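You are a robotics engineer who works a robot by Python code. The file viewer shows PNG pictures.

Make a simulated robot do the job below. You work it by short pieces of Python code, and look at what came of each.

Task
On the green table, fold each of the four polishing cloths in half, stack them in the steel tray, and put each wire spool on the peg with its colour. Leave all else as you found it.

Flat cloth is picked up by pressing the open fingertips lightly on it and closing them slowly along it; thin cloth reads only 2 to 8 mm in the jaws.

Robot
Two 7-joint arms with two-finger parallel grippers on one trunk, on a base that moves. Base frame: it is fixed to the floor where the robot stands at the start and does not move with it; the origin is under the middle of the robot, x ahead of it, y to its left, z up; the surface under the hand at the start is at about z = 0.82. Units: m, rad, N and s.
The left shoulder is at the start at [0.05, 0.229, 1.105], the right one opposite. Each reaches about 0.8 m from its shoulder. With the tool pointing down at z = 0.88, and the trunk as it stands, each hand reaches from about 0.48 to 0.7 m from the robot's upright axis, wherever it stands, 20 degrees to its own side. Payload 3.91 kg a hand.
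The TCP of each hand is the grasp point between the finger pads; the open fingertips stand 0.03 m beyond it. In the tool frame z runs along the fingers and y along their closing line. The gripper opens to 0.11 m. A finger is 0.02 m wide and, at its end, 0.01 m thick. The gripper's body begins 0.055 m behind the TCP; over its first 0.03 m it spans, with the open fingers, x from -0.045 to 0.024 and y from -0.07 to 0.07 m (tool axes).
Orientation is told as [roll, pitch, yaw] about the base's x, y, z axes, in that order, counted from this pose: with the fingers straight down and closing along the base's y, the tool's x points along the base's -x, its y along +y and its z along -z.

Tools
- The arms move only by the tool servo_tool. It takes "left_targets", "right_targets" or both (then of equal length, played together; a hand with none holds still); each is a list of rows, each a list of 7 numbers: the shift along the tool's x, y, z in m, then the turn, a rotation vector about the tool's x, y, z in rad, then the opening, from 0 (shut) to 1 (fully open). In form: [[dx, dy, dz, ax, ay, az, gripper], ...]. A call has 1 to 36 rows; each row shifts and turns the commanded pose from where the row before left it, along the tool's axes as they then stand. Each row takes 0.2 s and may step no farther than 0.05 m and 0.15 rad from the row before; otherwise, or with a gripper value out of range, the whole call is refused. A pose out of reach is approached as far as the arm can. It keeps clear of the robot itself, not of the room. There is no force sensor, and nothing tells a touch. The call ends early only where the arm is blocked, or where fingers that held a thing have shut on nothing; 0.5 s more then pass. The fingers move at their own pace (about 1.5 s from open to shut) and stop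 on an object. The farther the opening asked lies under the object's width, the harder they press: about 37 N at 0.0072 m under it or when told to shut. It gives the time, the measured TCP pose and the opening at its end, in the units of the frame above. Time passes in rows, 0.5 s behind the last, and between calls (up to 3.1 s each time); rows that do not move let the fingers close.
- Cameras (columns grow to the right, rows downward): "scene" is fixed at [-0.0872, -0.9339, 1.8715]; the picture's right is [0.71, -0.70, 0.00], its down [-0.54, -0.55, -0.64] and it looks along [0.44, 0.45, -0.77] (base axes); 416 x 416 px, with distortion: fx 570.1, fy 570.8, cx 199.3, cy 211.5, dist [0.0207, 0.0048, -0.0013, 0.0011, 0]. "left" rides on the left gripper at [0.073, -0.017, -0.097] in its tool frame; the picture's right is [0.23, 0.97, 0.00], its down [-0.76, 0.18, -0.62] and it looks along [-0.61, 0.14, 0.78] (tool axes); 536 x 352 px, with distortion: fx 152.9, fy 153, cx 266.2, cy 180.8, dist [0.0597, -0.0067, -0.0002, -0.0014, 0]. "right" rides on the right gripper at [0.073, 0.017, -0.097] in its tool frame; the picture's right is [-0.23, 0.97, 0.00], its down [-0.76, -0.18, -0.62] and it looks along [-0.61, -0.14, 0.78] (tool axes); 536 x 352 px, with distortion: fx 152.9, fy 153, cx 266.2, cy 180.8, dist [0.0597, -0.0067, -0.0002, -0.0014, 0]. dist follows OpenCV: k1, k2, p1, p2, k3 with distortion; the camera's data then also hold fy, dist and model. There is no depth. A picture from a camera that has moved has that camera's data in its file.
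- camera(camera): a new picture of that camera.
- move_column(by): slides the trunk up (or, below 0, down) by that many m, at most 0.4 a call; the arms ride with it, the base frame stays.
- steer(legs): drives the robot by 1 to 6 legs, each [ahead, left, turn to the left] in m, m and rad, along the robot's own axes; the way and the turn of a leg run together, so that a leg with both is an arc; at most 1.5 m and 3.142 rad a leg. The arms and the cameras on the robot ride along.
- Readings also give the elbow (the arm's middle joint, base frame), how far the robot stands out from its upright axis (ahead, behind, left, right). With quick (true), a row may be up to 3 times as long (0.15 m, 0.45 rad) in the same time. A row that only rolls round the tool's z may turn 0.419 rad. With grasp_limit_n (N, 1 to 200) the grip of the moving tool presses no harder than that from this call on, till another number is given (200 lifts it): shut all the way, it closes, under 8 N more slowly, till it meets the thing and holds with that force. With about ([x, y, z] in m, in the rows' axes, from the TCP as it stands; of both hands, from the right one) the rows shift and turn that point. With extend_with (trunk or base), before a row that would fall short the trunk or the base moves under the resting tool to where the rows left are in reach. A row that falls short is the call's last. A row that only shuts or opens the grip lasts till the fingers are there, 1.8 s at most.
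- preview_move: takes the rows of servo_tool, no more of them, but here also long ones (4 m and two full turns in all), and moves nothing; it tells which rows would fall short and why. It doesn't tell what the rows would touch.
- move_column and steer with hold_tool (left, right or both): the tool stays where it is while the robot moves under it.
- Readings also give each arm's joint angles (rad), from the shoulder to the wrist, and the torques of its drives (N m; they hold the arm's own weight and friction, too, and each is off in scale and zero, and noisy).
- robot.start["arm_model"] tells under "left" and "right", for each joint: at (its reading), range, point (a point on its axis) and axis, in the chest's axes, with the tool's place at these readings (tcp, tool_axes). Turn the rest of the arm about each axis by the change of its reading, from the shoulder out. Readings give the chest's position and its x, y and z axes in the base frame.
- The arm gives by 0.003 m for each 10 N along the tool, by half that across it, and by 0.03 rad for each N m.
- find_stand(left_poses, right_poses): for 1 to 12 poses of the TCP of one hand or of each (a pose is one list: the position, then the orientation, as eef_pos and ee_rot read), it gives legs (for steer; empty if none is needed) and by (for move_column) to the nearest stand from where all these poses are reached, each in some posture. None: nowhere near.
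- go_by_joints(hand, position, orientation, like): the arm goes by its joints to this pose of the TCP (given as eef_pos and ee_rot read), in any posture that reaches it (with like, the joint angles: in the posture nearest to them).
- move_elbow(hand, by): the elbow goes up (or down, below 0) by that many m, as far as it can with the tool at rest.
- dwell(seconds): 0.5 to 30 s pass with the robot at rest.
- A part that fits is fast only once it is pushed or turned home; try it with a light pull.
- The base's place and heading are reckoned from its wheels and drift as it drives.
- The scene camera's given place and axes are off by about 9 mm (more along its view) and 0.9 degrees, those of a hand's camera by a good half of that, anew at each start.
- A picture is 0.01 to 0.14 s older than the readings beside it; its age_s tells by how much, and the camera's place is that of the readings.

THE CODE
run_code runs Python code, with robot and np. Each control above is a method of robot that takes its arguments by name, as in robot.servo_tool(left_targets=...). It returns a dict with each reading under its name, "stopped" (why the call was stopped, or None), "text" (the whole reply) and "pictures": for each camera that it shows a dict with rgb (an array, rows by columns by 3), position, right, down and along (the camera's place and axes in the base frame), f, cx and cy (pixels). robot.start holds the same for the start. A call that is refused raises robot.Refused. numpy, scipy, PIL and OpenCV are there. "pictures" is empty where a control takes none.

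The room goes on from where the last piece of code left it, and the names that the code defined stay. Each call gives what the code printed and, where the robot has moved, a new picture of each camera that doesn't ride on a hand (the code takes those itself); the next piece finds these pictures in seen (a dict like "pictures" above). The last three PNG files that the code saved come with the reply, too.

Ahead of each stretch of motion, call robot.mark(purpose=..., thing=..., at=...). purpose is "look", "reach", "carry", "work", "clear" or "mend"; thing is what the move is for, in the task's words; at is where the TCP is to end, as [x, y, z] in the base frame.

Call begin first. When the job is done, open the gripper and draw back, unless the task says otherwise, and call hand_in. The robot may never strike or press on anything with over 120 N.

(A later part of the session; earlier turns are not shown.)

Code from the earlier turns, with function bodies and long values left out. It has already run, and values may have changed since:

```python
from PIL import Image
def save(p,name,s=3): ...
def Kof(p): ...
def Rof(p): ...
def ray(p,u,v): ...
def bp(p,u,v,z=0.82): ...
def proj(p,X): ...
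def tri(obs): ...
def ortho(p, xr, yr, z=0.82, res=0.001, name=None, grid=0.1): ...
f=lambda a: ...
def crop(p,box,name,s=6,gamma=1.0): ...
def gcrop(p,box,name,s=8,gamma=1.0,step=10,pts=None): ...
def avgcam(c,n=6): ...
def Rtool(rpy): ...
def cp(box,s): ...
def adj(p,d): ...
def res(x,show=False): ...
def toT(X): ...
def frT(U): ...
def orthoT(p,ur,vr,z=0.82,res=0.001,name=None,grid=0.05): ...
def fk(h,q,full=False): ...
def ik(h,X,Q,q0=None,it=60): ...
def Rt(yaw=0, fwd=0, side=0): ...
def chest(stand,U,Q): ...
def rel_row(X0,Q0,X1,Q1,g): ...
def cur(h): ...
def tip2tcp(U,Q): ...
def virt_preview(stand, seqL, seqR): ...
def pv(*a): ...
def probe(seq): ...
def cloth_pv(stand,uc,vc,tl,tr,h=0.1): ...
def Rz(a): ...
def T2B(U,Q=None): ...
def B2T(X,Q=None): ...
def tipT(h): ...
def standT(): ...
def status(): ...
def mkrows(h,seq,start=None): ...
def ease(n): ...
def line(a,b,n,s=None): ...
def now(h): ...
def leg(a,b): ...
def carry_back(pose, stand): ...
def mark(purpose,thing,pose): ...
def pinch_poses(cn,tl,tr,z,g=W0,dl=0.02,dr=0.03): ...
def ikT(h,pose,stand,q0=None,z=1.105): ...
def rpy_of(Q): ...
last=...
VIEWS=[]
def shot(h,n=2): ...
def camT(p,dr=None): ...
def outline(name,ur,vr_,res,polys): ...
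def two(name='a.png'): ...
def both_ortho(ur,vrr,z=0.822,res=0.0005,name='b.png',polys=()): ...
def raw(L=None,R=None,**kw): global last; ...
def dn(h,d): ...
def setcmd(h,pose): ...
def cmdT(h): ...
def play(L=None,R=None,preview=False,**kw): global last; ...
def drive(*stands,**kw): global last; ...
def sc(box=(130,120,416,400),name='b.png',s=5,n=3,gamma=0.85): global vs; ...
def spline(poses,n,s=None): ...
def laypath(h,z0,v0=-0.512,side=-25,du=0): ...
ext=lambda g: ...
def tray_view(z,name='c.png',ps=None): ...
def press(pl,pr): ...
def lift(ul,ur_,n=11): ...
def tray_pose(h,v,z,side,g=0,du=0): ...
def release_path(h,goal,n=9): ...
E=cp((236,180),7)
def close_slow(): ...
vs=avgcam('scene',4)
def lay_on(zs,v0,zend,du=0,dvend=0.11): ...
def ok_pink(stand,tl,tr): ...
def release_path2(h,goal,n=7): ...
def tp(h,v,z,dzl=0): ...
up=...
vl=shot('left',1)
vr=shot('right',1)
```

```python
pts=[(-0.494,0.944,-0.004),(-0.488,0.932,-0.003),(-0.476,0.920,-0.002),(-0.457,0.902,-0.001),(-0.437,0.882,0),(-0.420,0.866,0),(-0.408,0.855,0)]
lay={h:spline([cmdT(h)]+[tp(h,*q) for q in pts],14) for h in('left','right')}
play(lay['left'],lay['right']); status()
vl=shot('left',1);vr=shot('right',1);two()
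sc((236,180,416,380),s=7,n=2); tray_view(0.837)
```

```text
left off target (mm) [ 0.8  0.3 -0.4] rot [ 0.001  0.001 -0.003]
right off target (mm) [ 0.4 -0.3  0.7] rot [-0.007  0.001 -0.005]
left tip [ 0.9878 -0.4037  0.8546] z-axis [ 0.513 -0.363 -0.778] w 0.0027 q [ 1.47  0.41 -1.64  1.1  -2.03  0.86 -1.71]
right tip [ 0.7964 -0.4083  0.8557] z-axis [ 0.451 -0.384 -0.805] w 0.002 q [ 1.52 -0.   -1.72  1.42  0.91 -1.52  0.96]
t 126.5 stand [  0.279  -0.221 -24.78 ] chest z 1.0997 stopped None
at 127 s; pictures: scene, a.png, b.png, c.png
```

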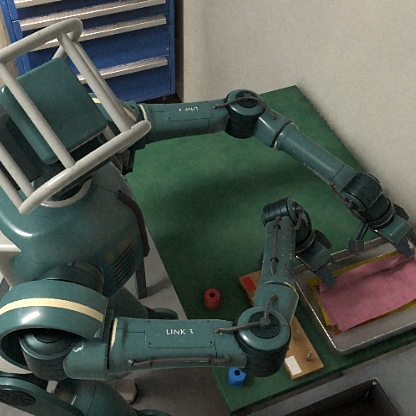

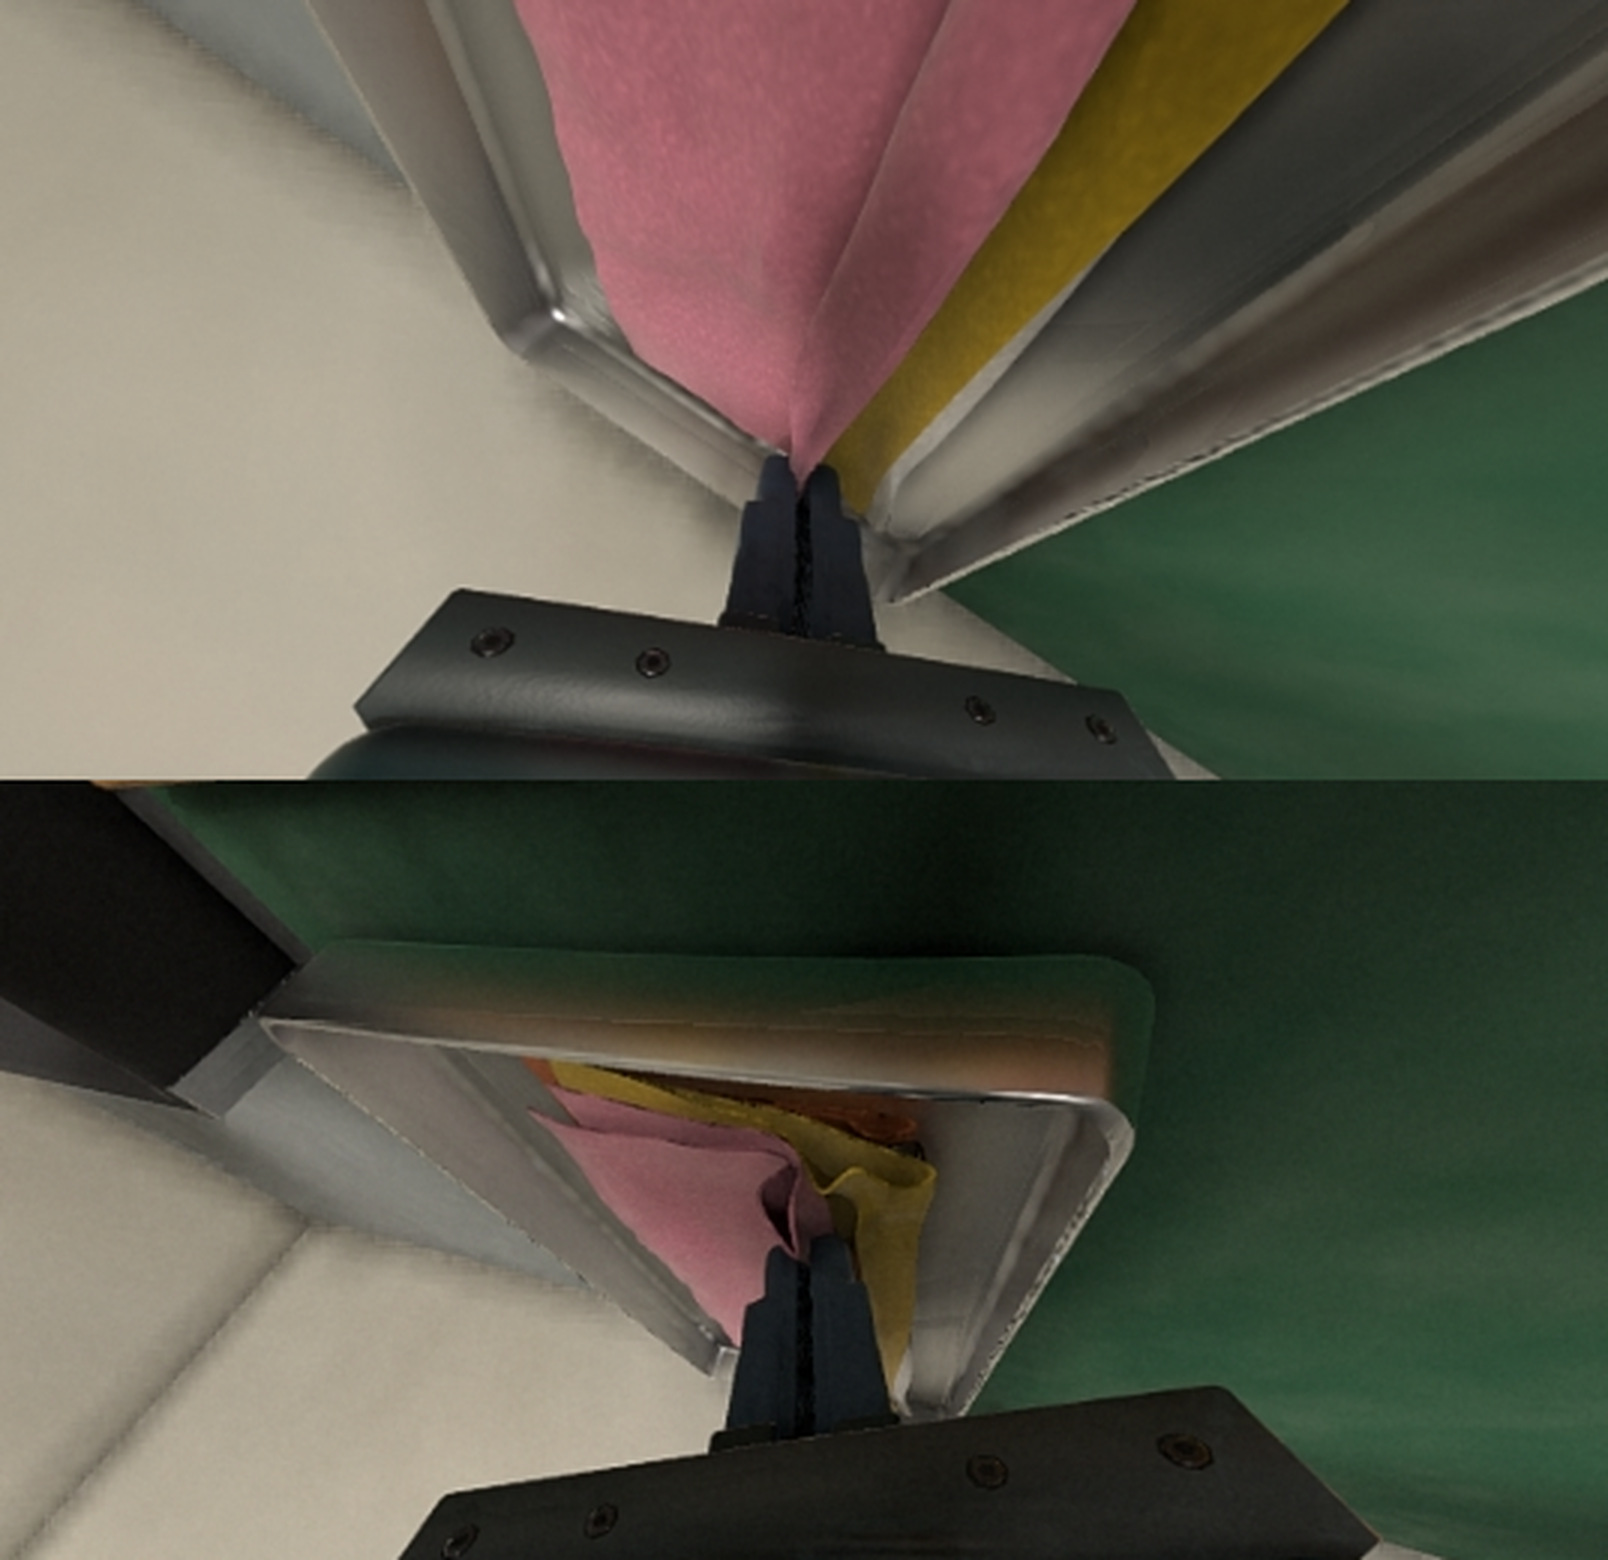

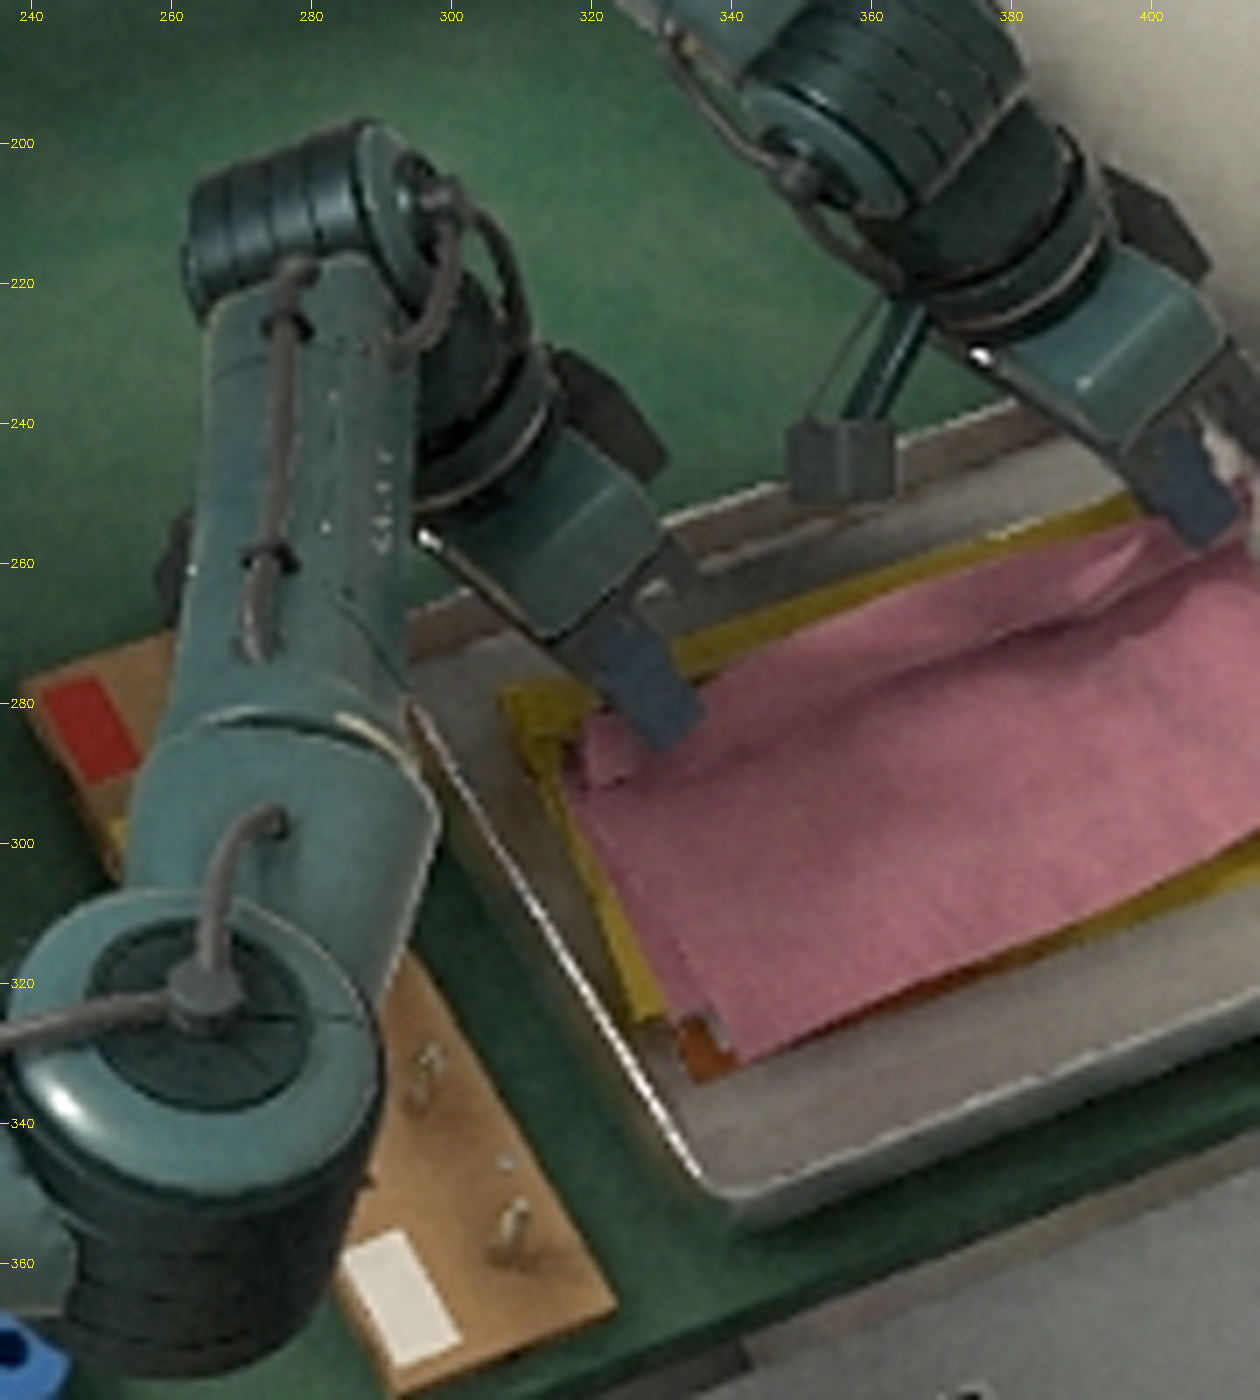

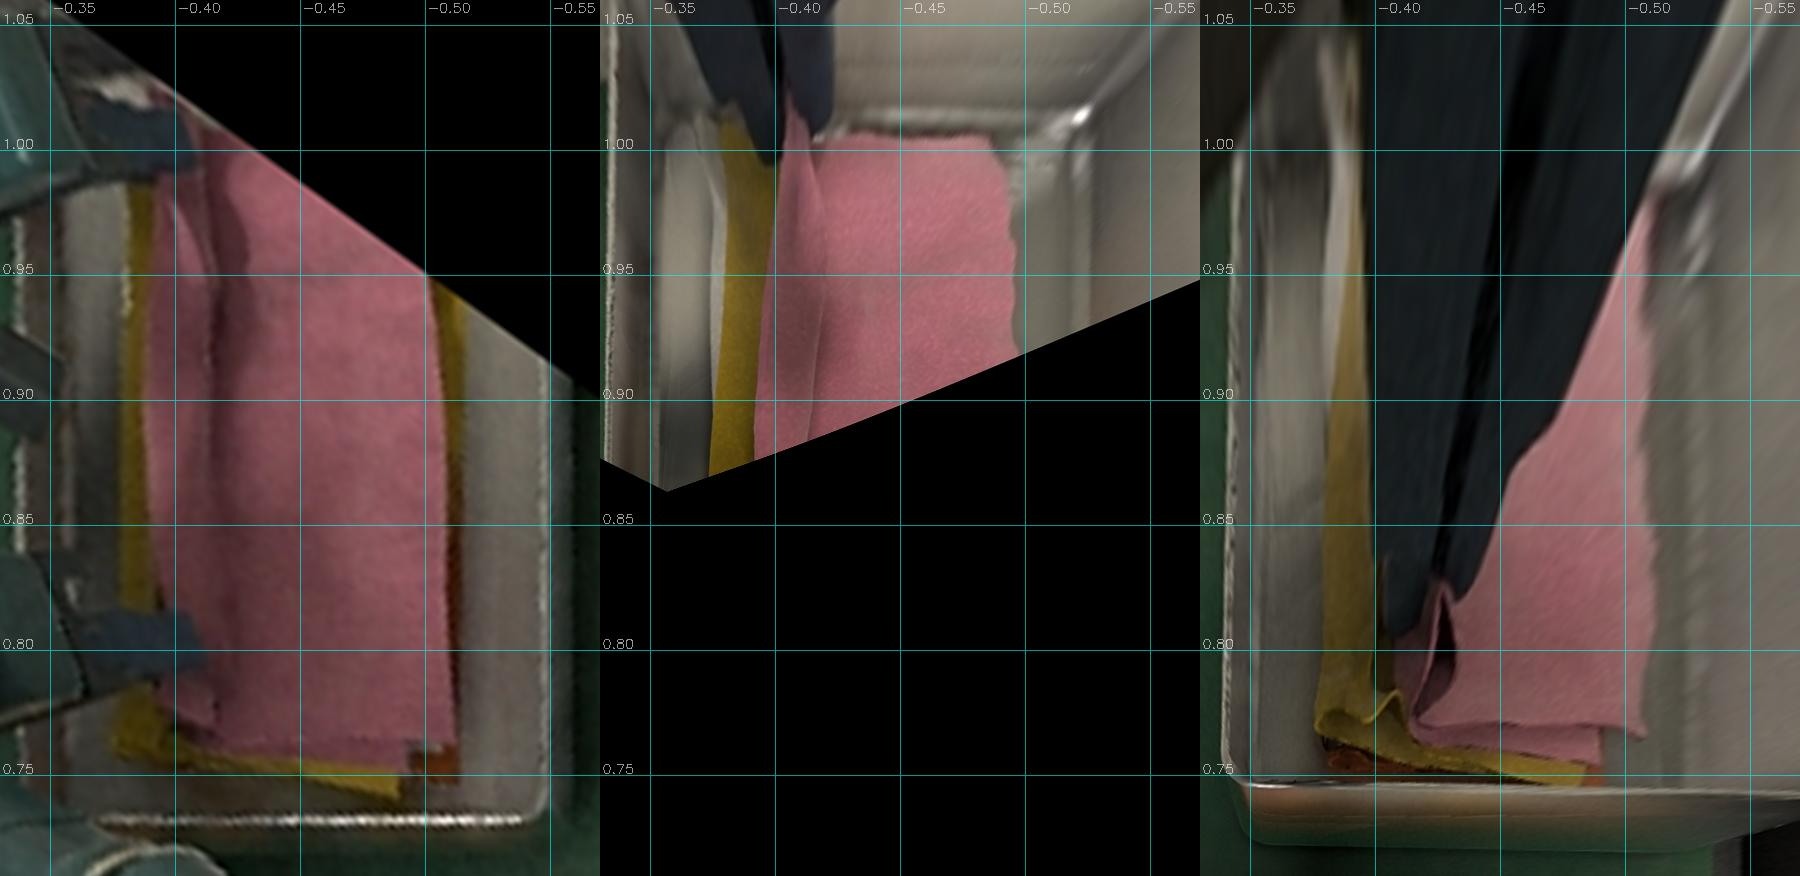

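```python
SPL={k:toT([*v,0.8525]) for k,v in{'red':(0.3833,-0.5216),'white':(0.3309,-0.5931),'black':(0.3838,-0.6119),'yellow':(0.3632,-0.6814),'blue':(0.2992,-0.6747)}.items()}
print({k:np.round(v,3) for k,v in SPL.items()})
WS=0.054/0.11
gr=(np.array([SPL['black'][0],SPL['black'][1],0.91]),Rt(-20,0),WS)
gl=(np.array([0.76,-0.15,0.96]),Rt(-15,15),WS)
def release_path3(h,goal,via,n):
    U,Q,g=cmdT(h); w=0.024/0.11
    s=[(U+[0,0.003,0.001],Q,0.014/0.11),(U+[0,0.007,0.002],Q,w),(U+[0,0.011,0.004],Q,w)]
    a=s[-1]; mid=(a[0]+[-0.003,0.024,0.04],Q,w+0.03)
    return s+line(a,mid,3,s=np.array([0.25,0.6,1]))+spline([mid,via,goal],n,s=np.sin(np.arange(1,n+1)/n*np.pi/2)*0.4+0.6*np.arange(1,n+1)/n)
Ls=release_path3('left',gl,(np.array([0.90,-0.28,0.945]),Rt(-6,25,-15),WS),11)
Rs=release_path3('right',gr,(np.array([0.70,-0.385,0.93]),Rt(-8,14,-13),WS),11)
fut=[(np.array([u,v,z]),Rt(y,0),WS) for u,v,z,y in[(0.58,-0.43,0.83,-20),(0.58,-0.43,0.89,-20),(0.668,-0.54,0.89,-50),(0.668,-0.54,0.84,-50),(0.525,-0.519,0.9,-30),(0.525,-0.519,0.83,-30),(0.546,-0.345,0.9,-40),(0.546,-0.345,0.83,-40),(0.668,-0.34,0.89,-50),(0.668,-0.34,0.84,-50),(0.525,-0.43,0.89,-30),(0.525,-0.43,0.83,-30)]]
t=play(Ls+[Ls[-1]]*len(fut),Rs+fut,preview=True); print(t)
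```

```text
{'red': array([ 0.547, -0.346,  0.852]), 'white': array([ 0.524, -0.431,  0.852]), 'black': array([ 0.581, -0.43 ,  0.852]), 'yellow': array([ 0.587, -0.502,  0.852]), 'blue': array([ 0.525, -0.519,  0.852])}
every row is in reach
at 127 s; pictures: scene
```

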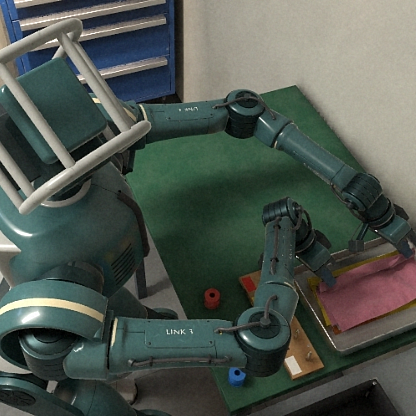

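```python
RV=[p for p in VIEWS if p['hand']=='right']
print([(i,p['t']) for i,p in enumerate(RV)])
def g(p): return (255*(p['rgb']/255.)**0.6).astype(np.uint8)
ids=[1,6,7,len(RV)-2]
Image.fromarray(np.vstack([np.hstack([g(RV[ids[0]]),g(RV[ids[1]])]),np.hstack([g(RV[ids[2]]),g(RV[ids[3]])])])).resize((1876,1232),Image.LANCZOS).save('a.png')
for q in fut:
    qq,e,el=ikT('right',q,standT(),last['right_joint angles']); st_=standT()
    print(np.round(q[0],2),np.round(Rz(np.radians(st_[2]))@el+[st_[0],st_[1],1.1],2))
```

```text
[(0, 6.5), (1, 9.1), (2, 10.8), (3, 12.1), (4, 13.5), (5, 15.9), (6, 18.8), (7, 22.0), (8, 27.1), (9, 31.1), (10, 34.3), (11, 36.2), (12, 38.2), (13, 46.6), (14, 49.3), (15, 54.3), (16, 57.5), (17, 60.8), (18, 64.2), (19, 75.9), (20, 78.6), (21, 83.2), (22, 86.4), (23, 90.7), (24, 93.9), (25, 96.5), (26, 99.0), (27, 100.8), (28, 103.2), (29, 103.9), (30, 107.0), (31, 110.2), (32, 116.0), (33, 119.4), (34, 122.1), (35, 126.5)]
[ 0.58 -0.43  0.83] [ 0.42 -0.68  1.02]
[ 0.58 -0.43  0.89] [ 0.43 -0.68  1.05]
[ 0.67 -0.54  0.89] [ 0.42 -0.69  1.05]
[ 0.67 -0.54  0.84] [ 0.41 -0.69  1.03]
[ 0.52 -0.52  0.9 ] [ 0.33 -0.74  1.07]
[ 0.52 -0.52  0.83] [ 0.32 -0.74  1.04]
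[ 0.55 -0.34  0.9 ] [ 0.48 -0.62  1.02]
[ 0.55 -0.34  0.83] [ 0.46 -0.63  0.98]
[ 0.67 -0.34  0.89] [ 0.5  -0.58  1.03]
[ 0.67 -0.34  0.84] [ 0.49 -0.58  1.01]
[ 0.52 -0.43  0.89] [ 0.41 -0.7   1.04]
[ 0.52 -0.43  0.83] [ 0.39 -0.7   1.01]
at 127 s; pictures: a.png
```

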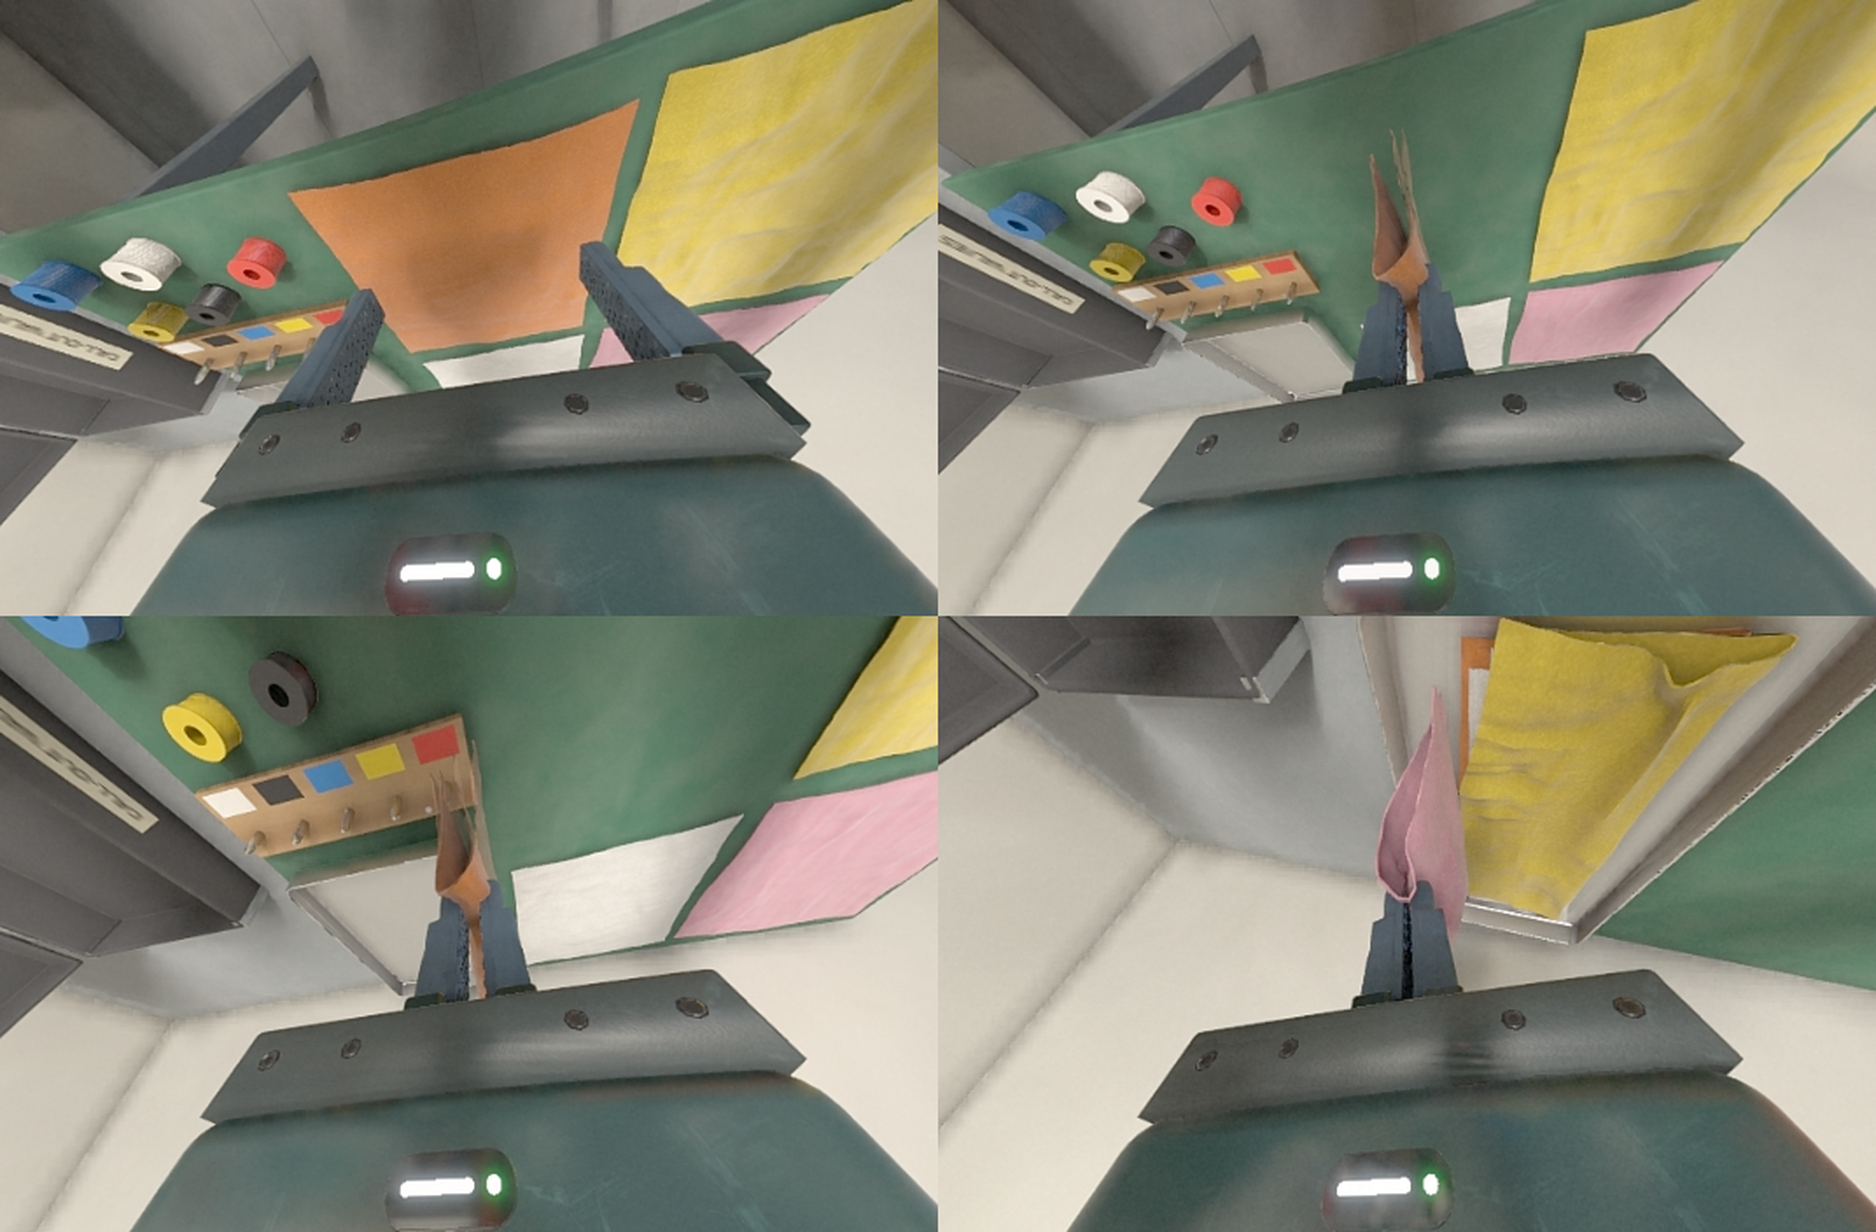

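```python
z3=np.zeros(3)
c7,c8=camT(RV[7],z3),camT(RV[8],z3)
print('hinge',tri([(c7,f(148),f(1366-780)),(c8,f(314),f(1062-780))]))
# lid's edge: plane through camera 8 and camera 7, cut with each other
def plane(c,a,b): n=np.cross(ray(c,*a),ray(c,*b)); return n/np.linalg.norm(n)
n8=plane(c8,(f(310),f(1068-780)),(f(0),f(1226-780))); n7=plane(c7,(f(140),f(1373-780)),(f(0),f(1502-780)))
d=np.cross(n7,n8); print('lid direction',d/np.linalg.norm(d))
for zz in(0.9,1.0,1.1):
    n=n8; o=c8['position']; print(zz,'v at u=0.76:',o[1]-(n[0]*(0.76-o[0])+n[2]*(zz-o[2]))/n[1])
```

```text
hinge (array([ 0.75815276, -0.84095885,  0.87204268]), [np.float64(0.0028537019937398644), np.float64(0.002853701993740293)])
lid direction [ 5.88140977e-04  1.27769774e-01 -9.91803680e-01]
0.9 v at u=0.76: -0.8459665682108721
1.0 v at u=0.76: -0.8591754798892531
1.1 v at u=0.76: -0.872384391567634
at 127 s; pictures: none, as the robot has not moved
```

```python
mark('clear','pink polishing cloth',Rs[5])
play(Ls[:6],Rs[:6])
vl=shot('left',1);vr=shot('right',1); sc((236,180,416,380),s=7,n=2); tray_view(0.842)
mark('reach','black wire spool',gr)
play(Ls[6:],Rs[6:]); status(); print(B2T(last['right_elbow']))
vr=shot('right',3); vl=shot('left',2); two()
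```

```text
left off target (mm) [ 0.8  0.6 -0. ] rot [-0.001  0.    -0.003]
right off target (mm) [ 0.7 -0.1  0.3] rot [-0.003  0.001 -0.006]
left off target (mm) [0.7 1.3 0.2] rot [-0.007 -0.     0.001]
right off target (mm) [ 0.6  0.3 -0.2] rot [-0.002  0.003 -0.   ]
left tip [ 0.7607 -0.1487  0.9602] z-axis [ 0.25  -0.073 -0.965] w 0.0541 q [ 1.84  1.18 -1.6   2.22 -1.61  1.58 -1.93]
right tip [ 0.5812 -0.4294  0.9098] z-axis [-0.003 -0.002 -1.   ] w 0.0544 q [ 1.56  0.5  -1.46  2.04  1.61 -1.67  1.46]
t 131.0 stand [  0.279  -0.221 -24.78 ] chest z 1.1009 stopped None
[ 0.43146822 -0.68759786  1.1011    ]
at 131 s; pictures: scene, b.png, c.png, a.png
```

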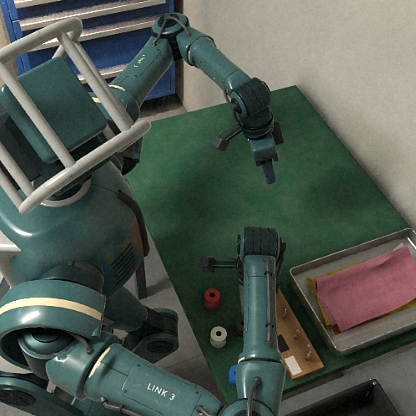

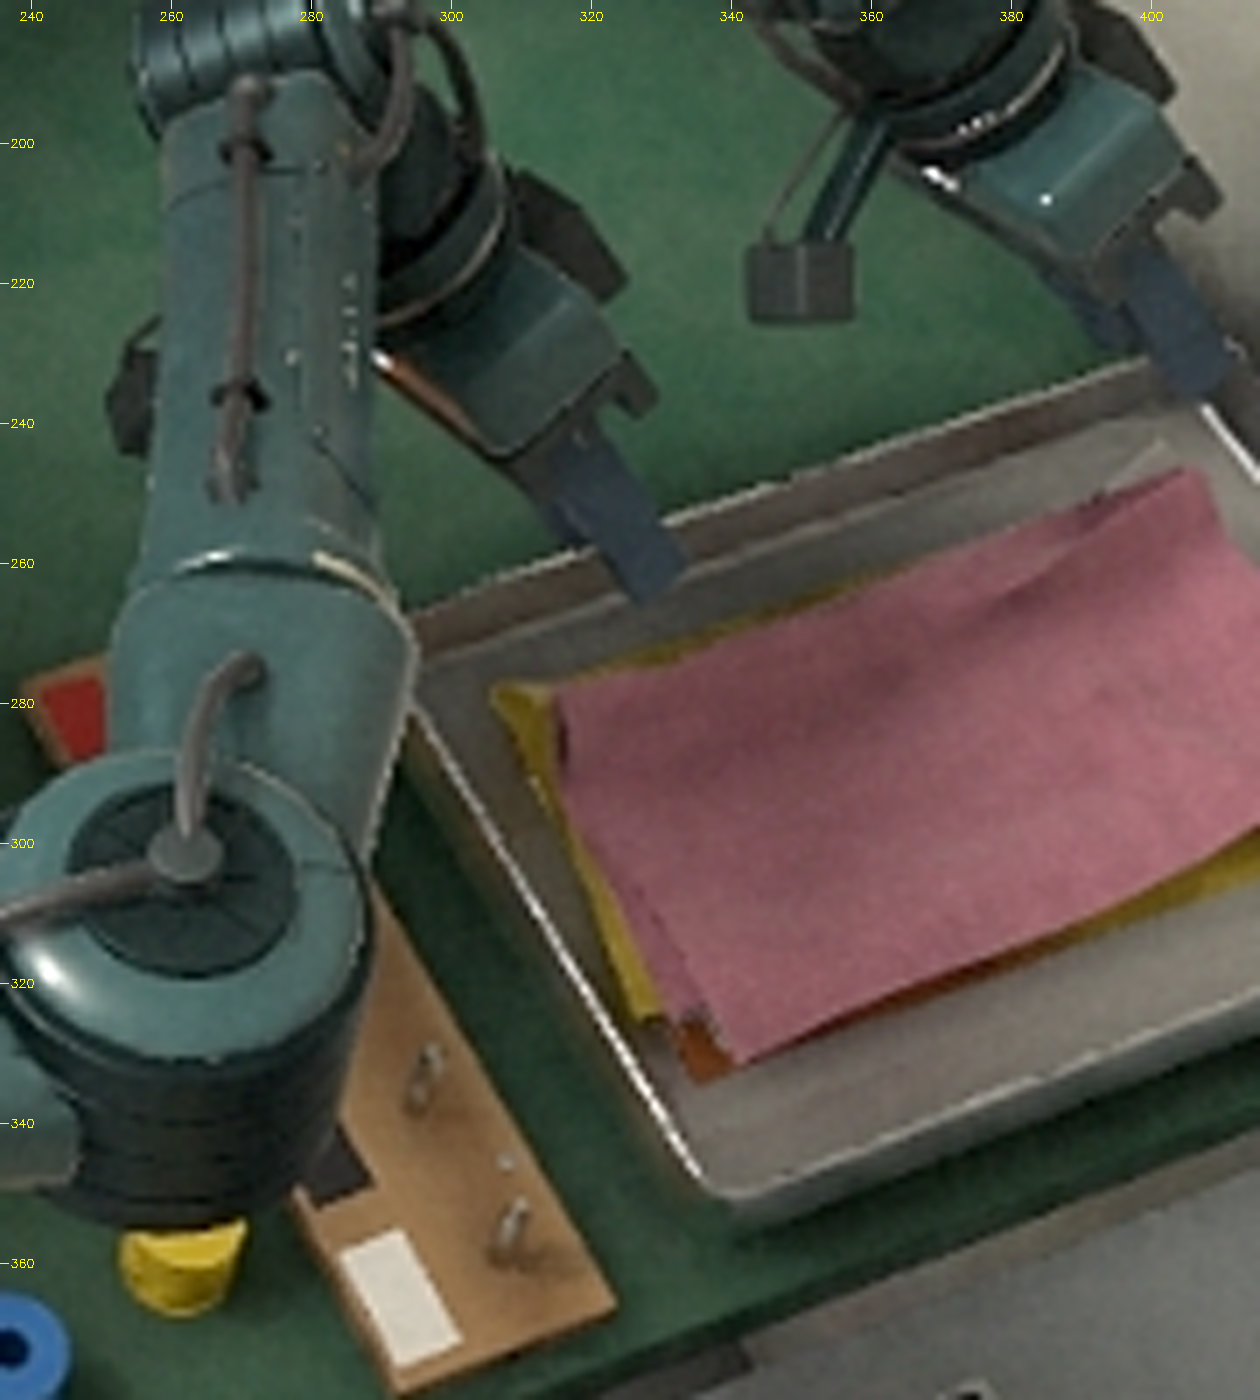

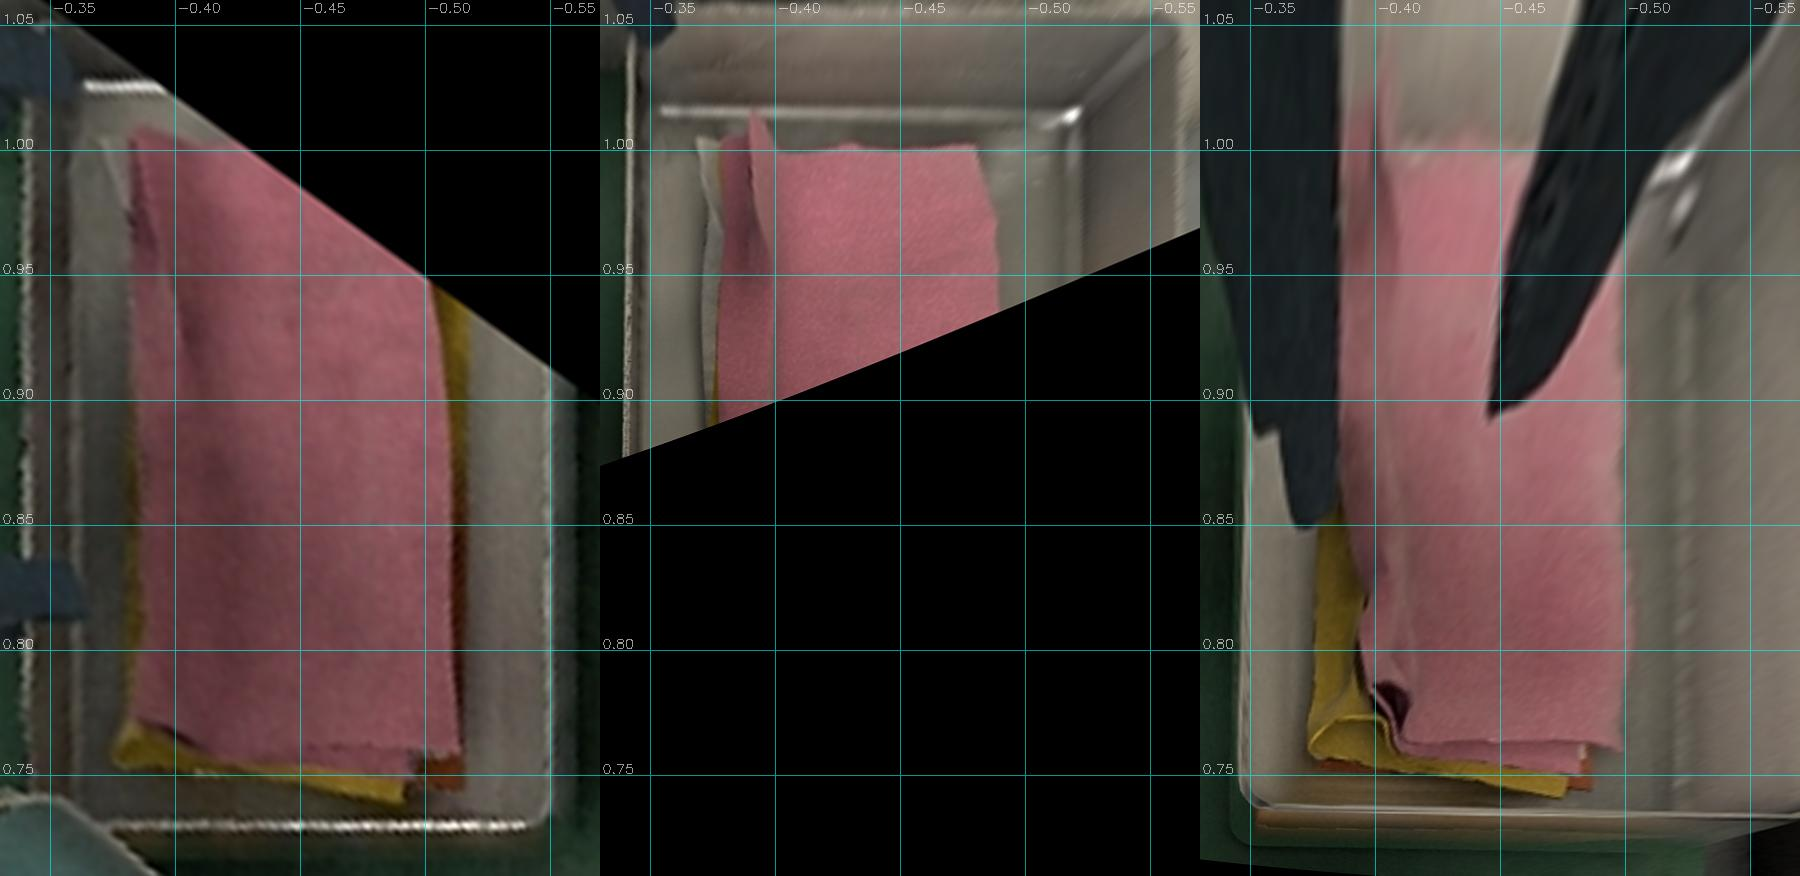

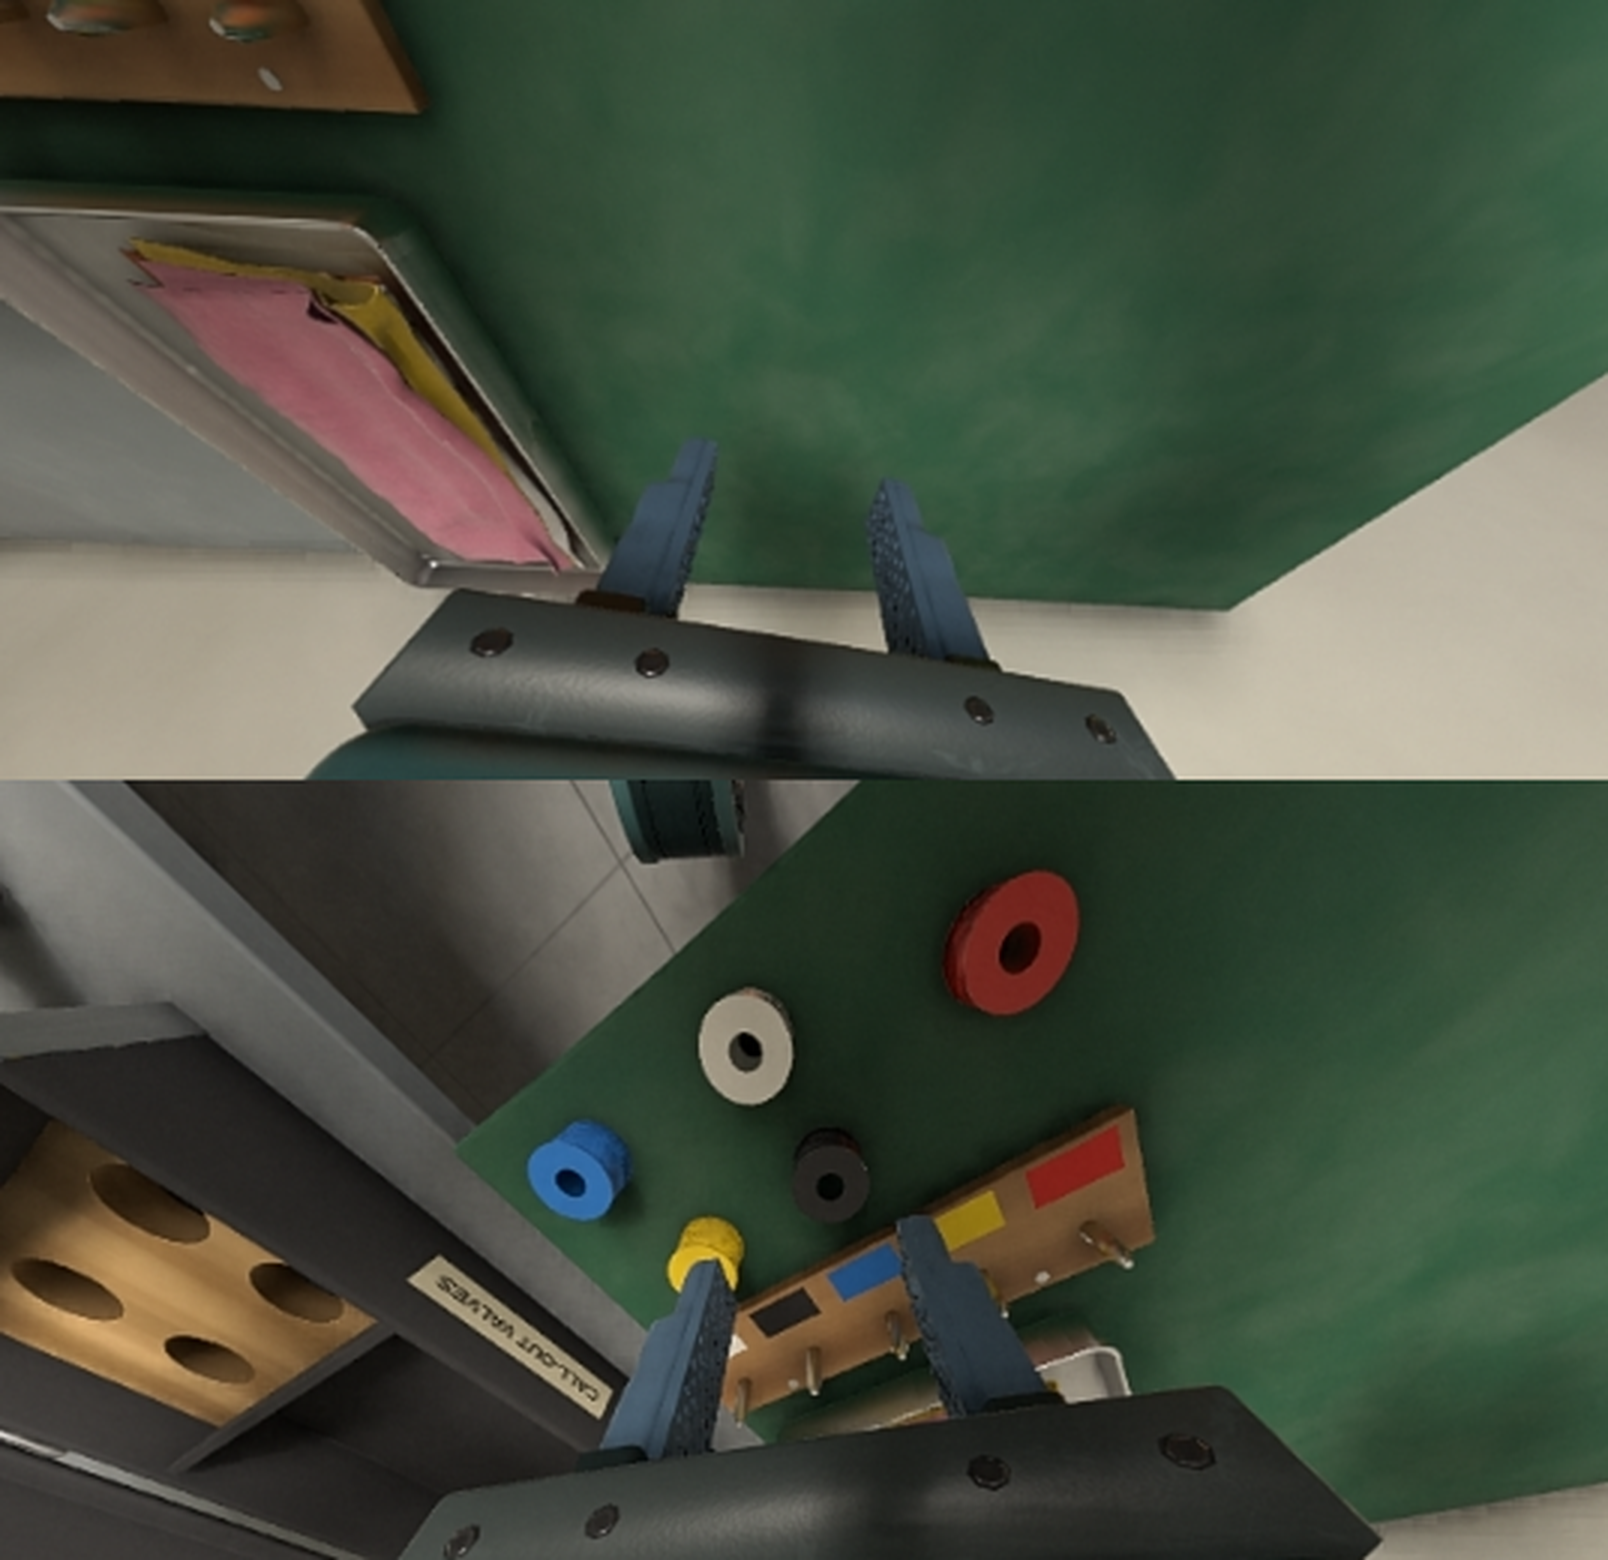

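```python
ortho(camT(vr),(0.49,0.70),(-0.57,-0.31),0.8525,0.0002,'a.png',0.01);
gcrop(vr,(220,90,400,225),'b.png',9,0.7,10)
def hole(p,c0,z,r=0.009):
    res=0.0001; im=ortho(camT(p),(c0[0]-0.012,c0[0]+0.012),(c0[1]-0.012,c0[1]+0.012),z,res).astype(float).sum(2)
    n=im.shape[0]; Y,X=np.mgrid[:n,:im.shape[1]]; c=np.array([n/2,im.shape[1]/2])
    for it in range(5):
        rr=np.hypot(Y-c[0],X-c[1])*res; ring=np.median(im[(rr>0.008)&(rr<0.011)]); core=np.percentile(im[rr<0.006],75)
        m=(im<(ring+core)/2)&(rr<0.0095); c=np.array([Y[m].mean(),X[m].mean()])
    return np.array([c0[0]+0.012-c[0]*res,c0[1]+0.012-c[1]*res,z]),2*np.sqrt(m.sum()/np.pi)*res
for k in('red','white','black','blue'):
    c,d=hole(vr,SPL[k],0.8525); print(k,np.round(c,4),round(d,4),np.round((c-SPL[k])*1000,1))
```

```text
red [ 0.5484 -0.3393  0.8525] 0.0144 [1.2 6.5 0. ]
white [ 0.5209 -0.4394  0.8525] 0.0136 [-3.6 -7.9  0. ]
black [ 0.5816 -0.4229  0.8525] 0.0138 [1.  6.8 0. ]
blue [ 0.5227 -0.527   0.8525] 0.0136 [-2.1 -8.   0. ]
at 131 s; pictures: a.png, b.png
```

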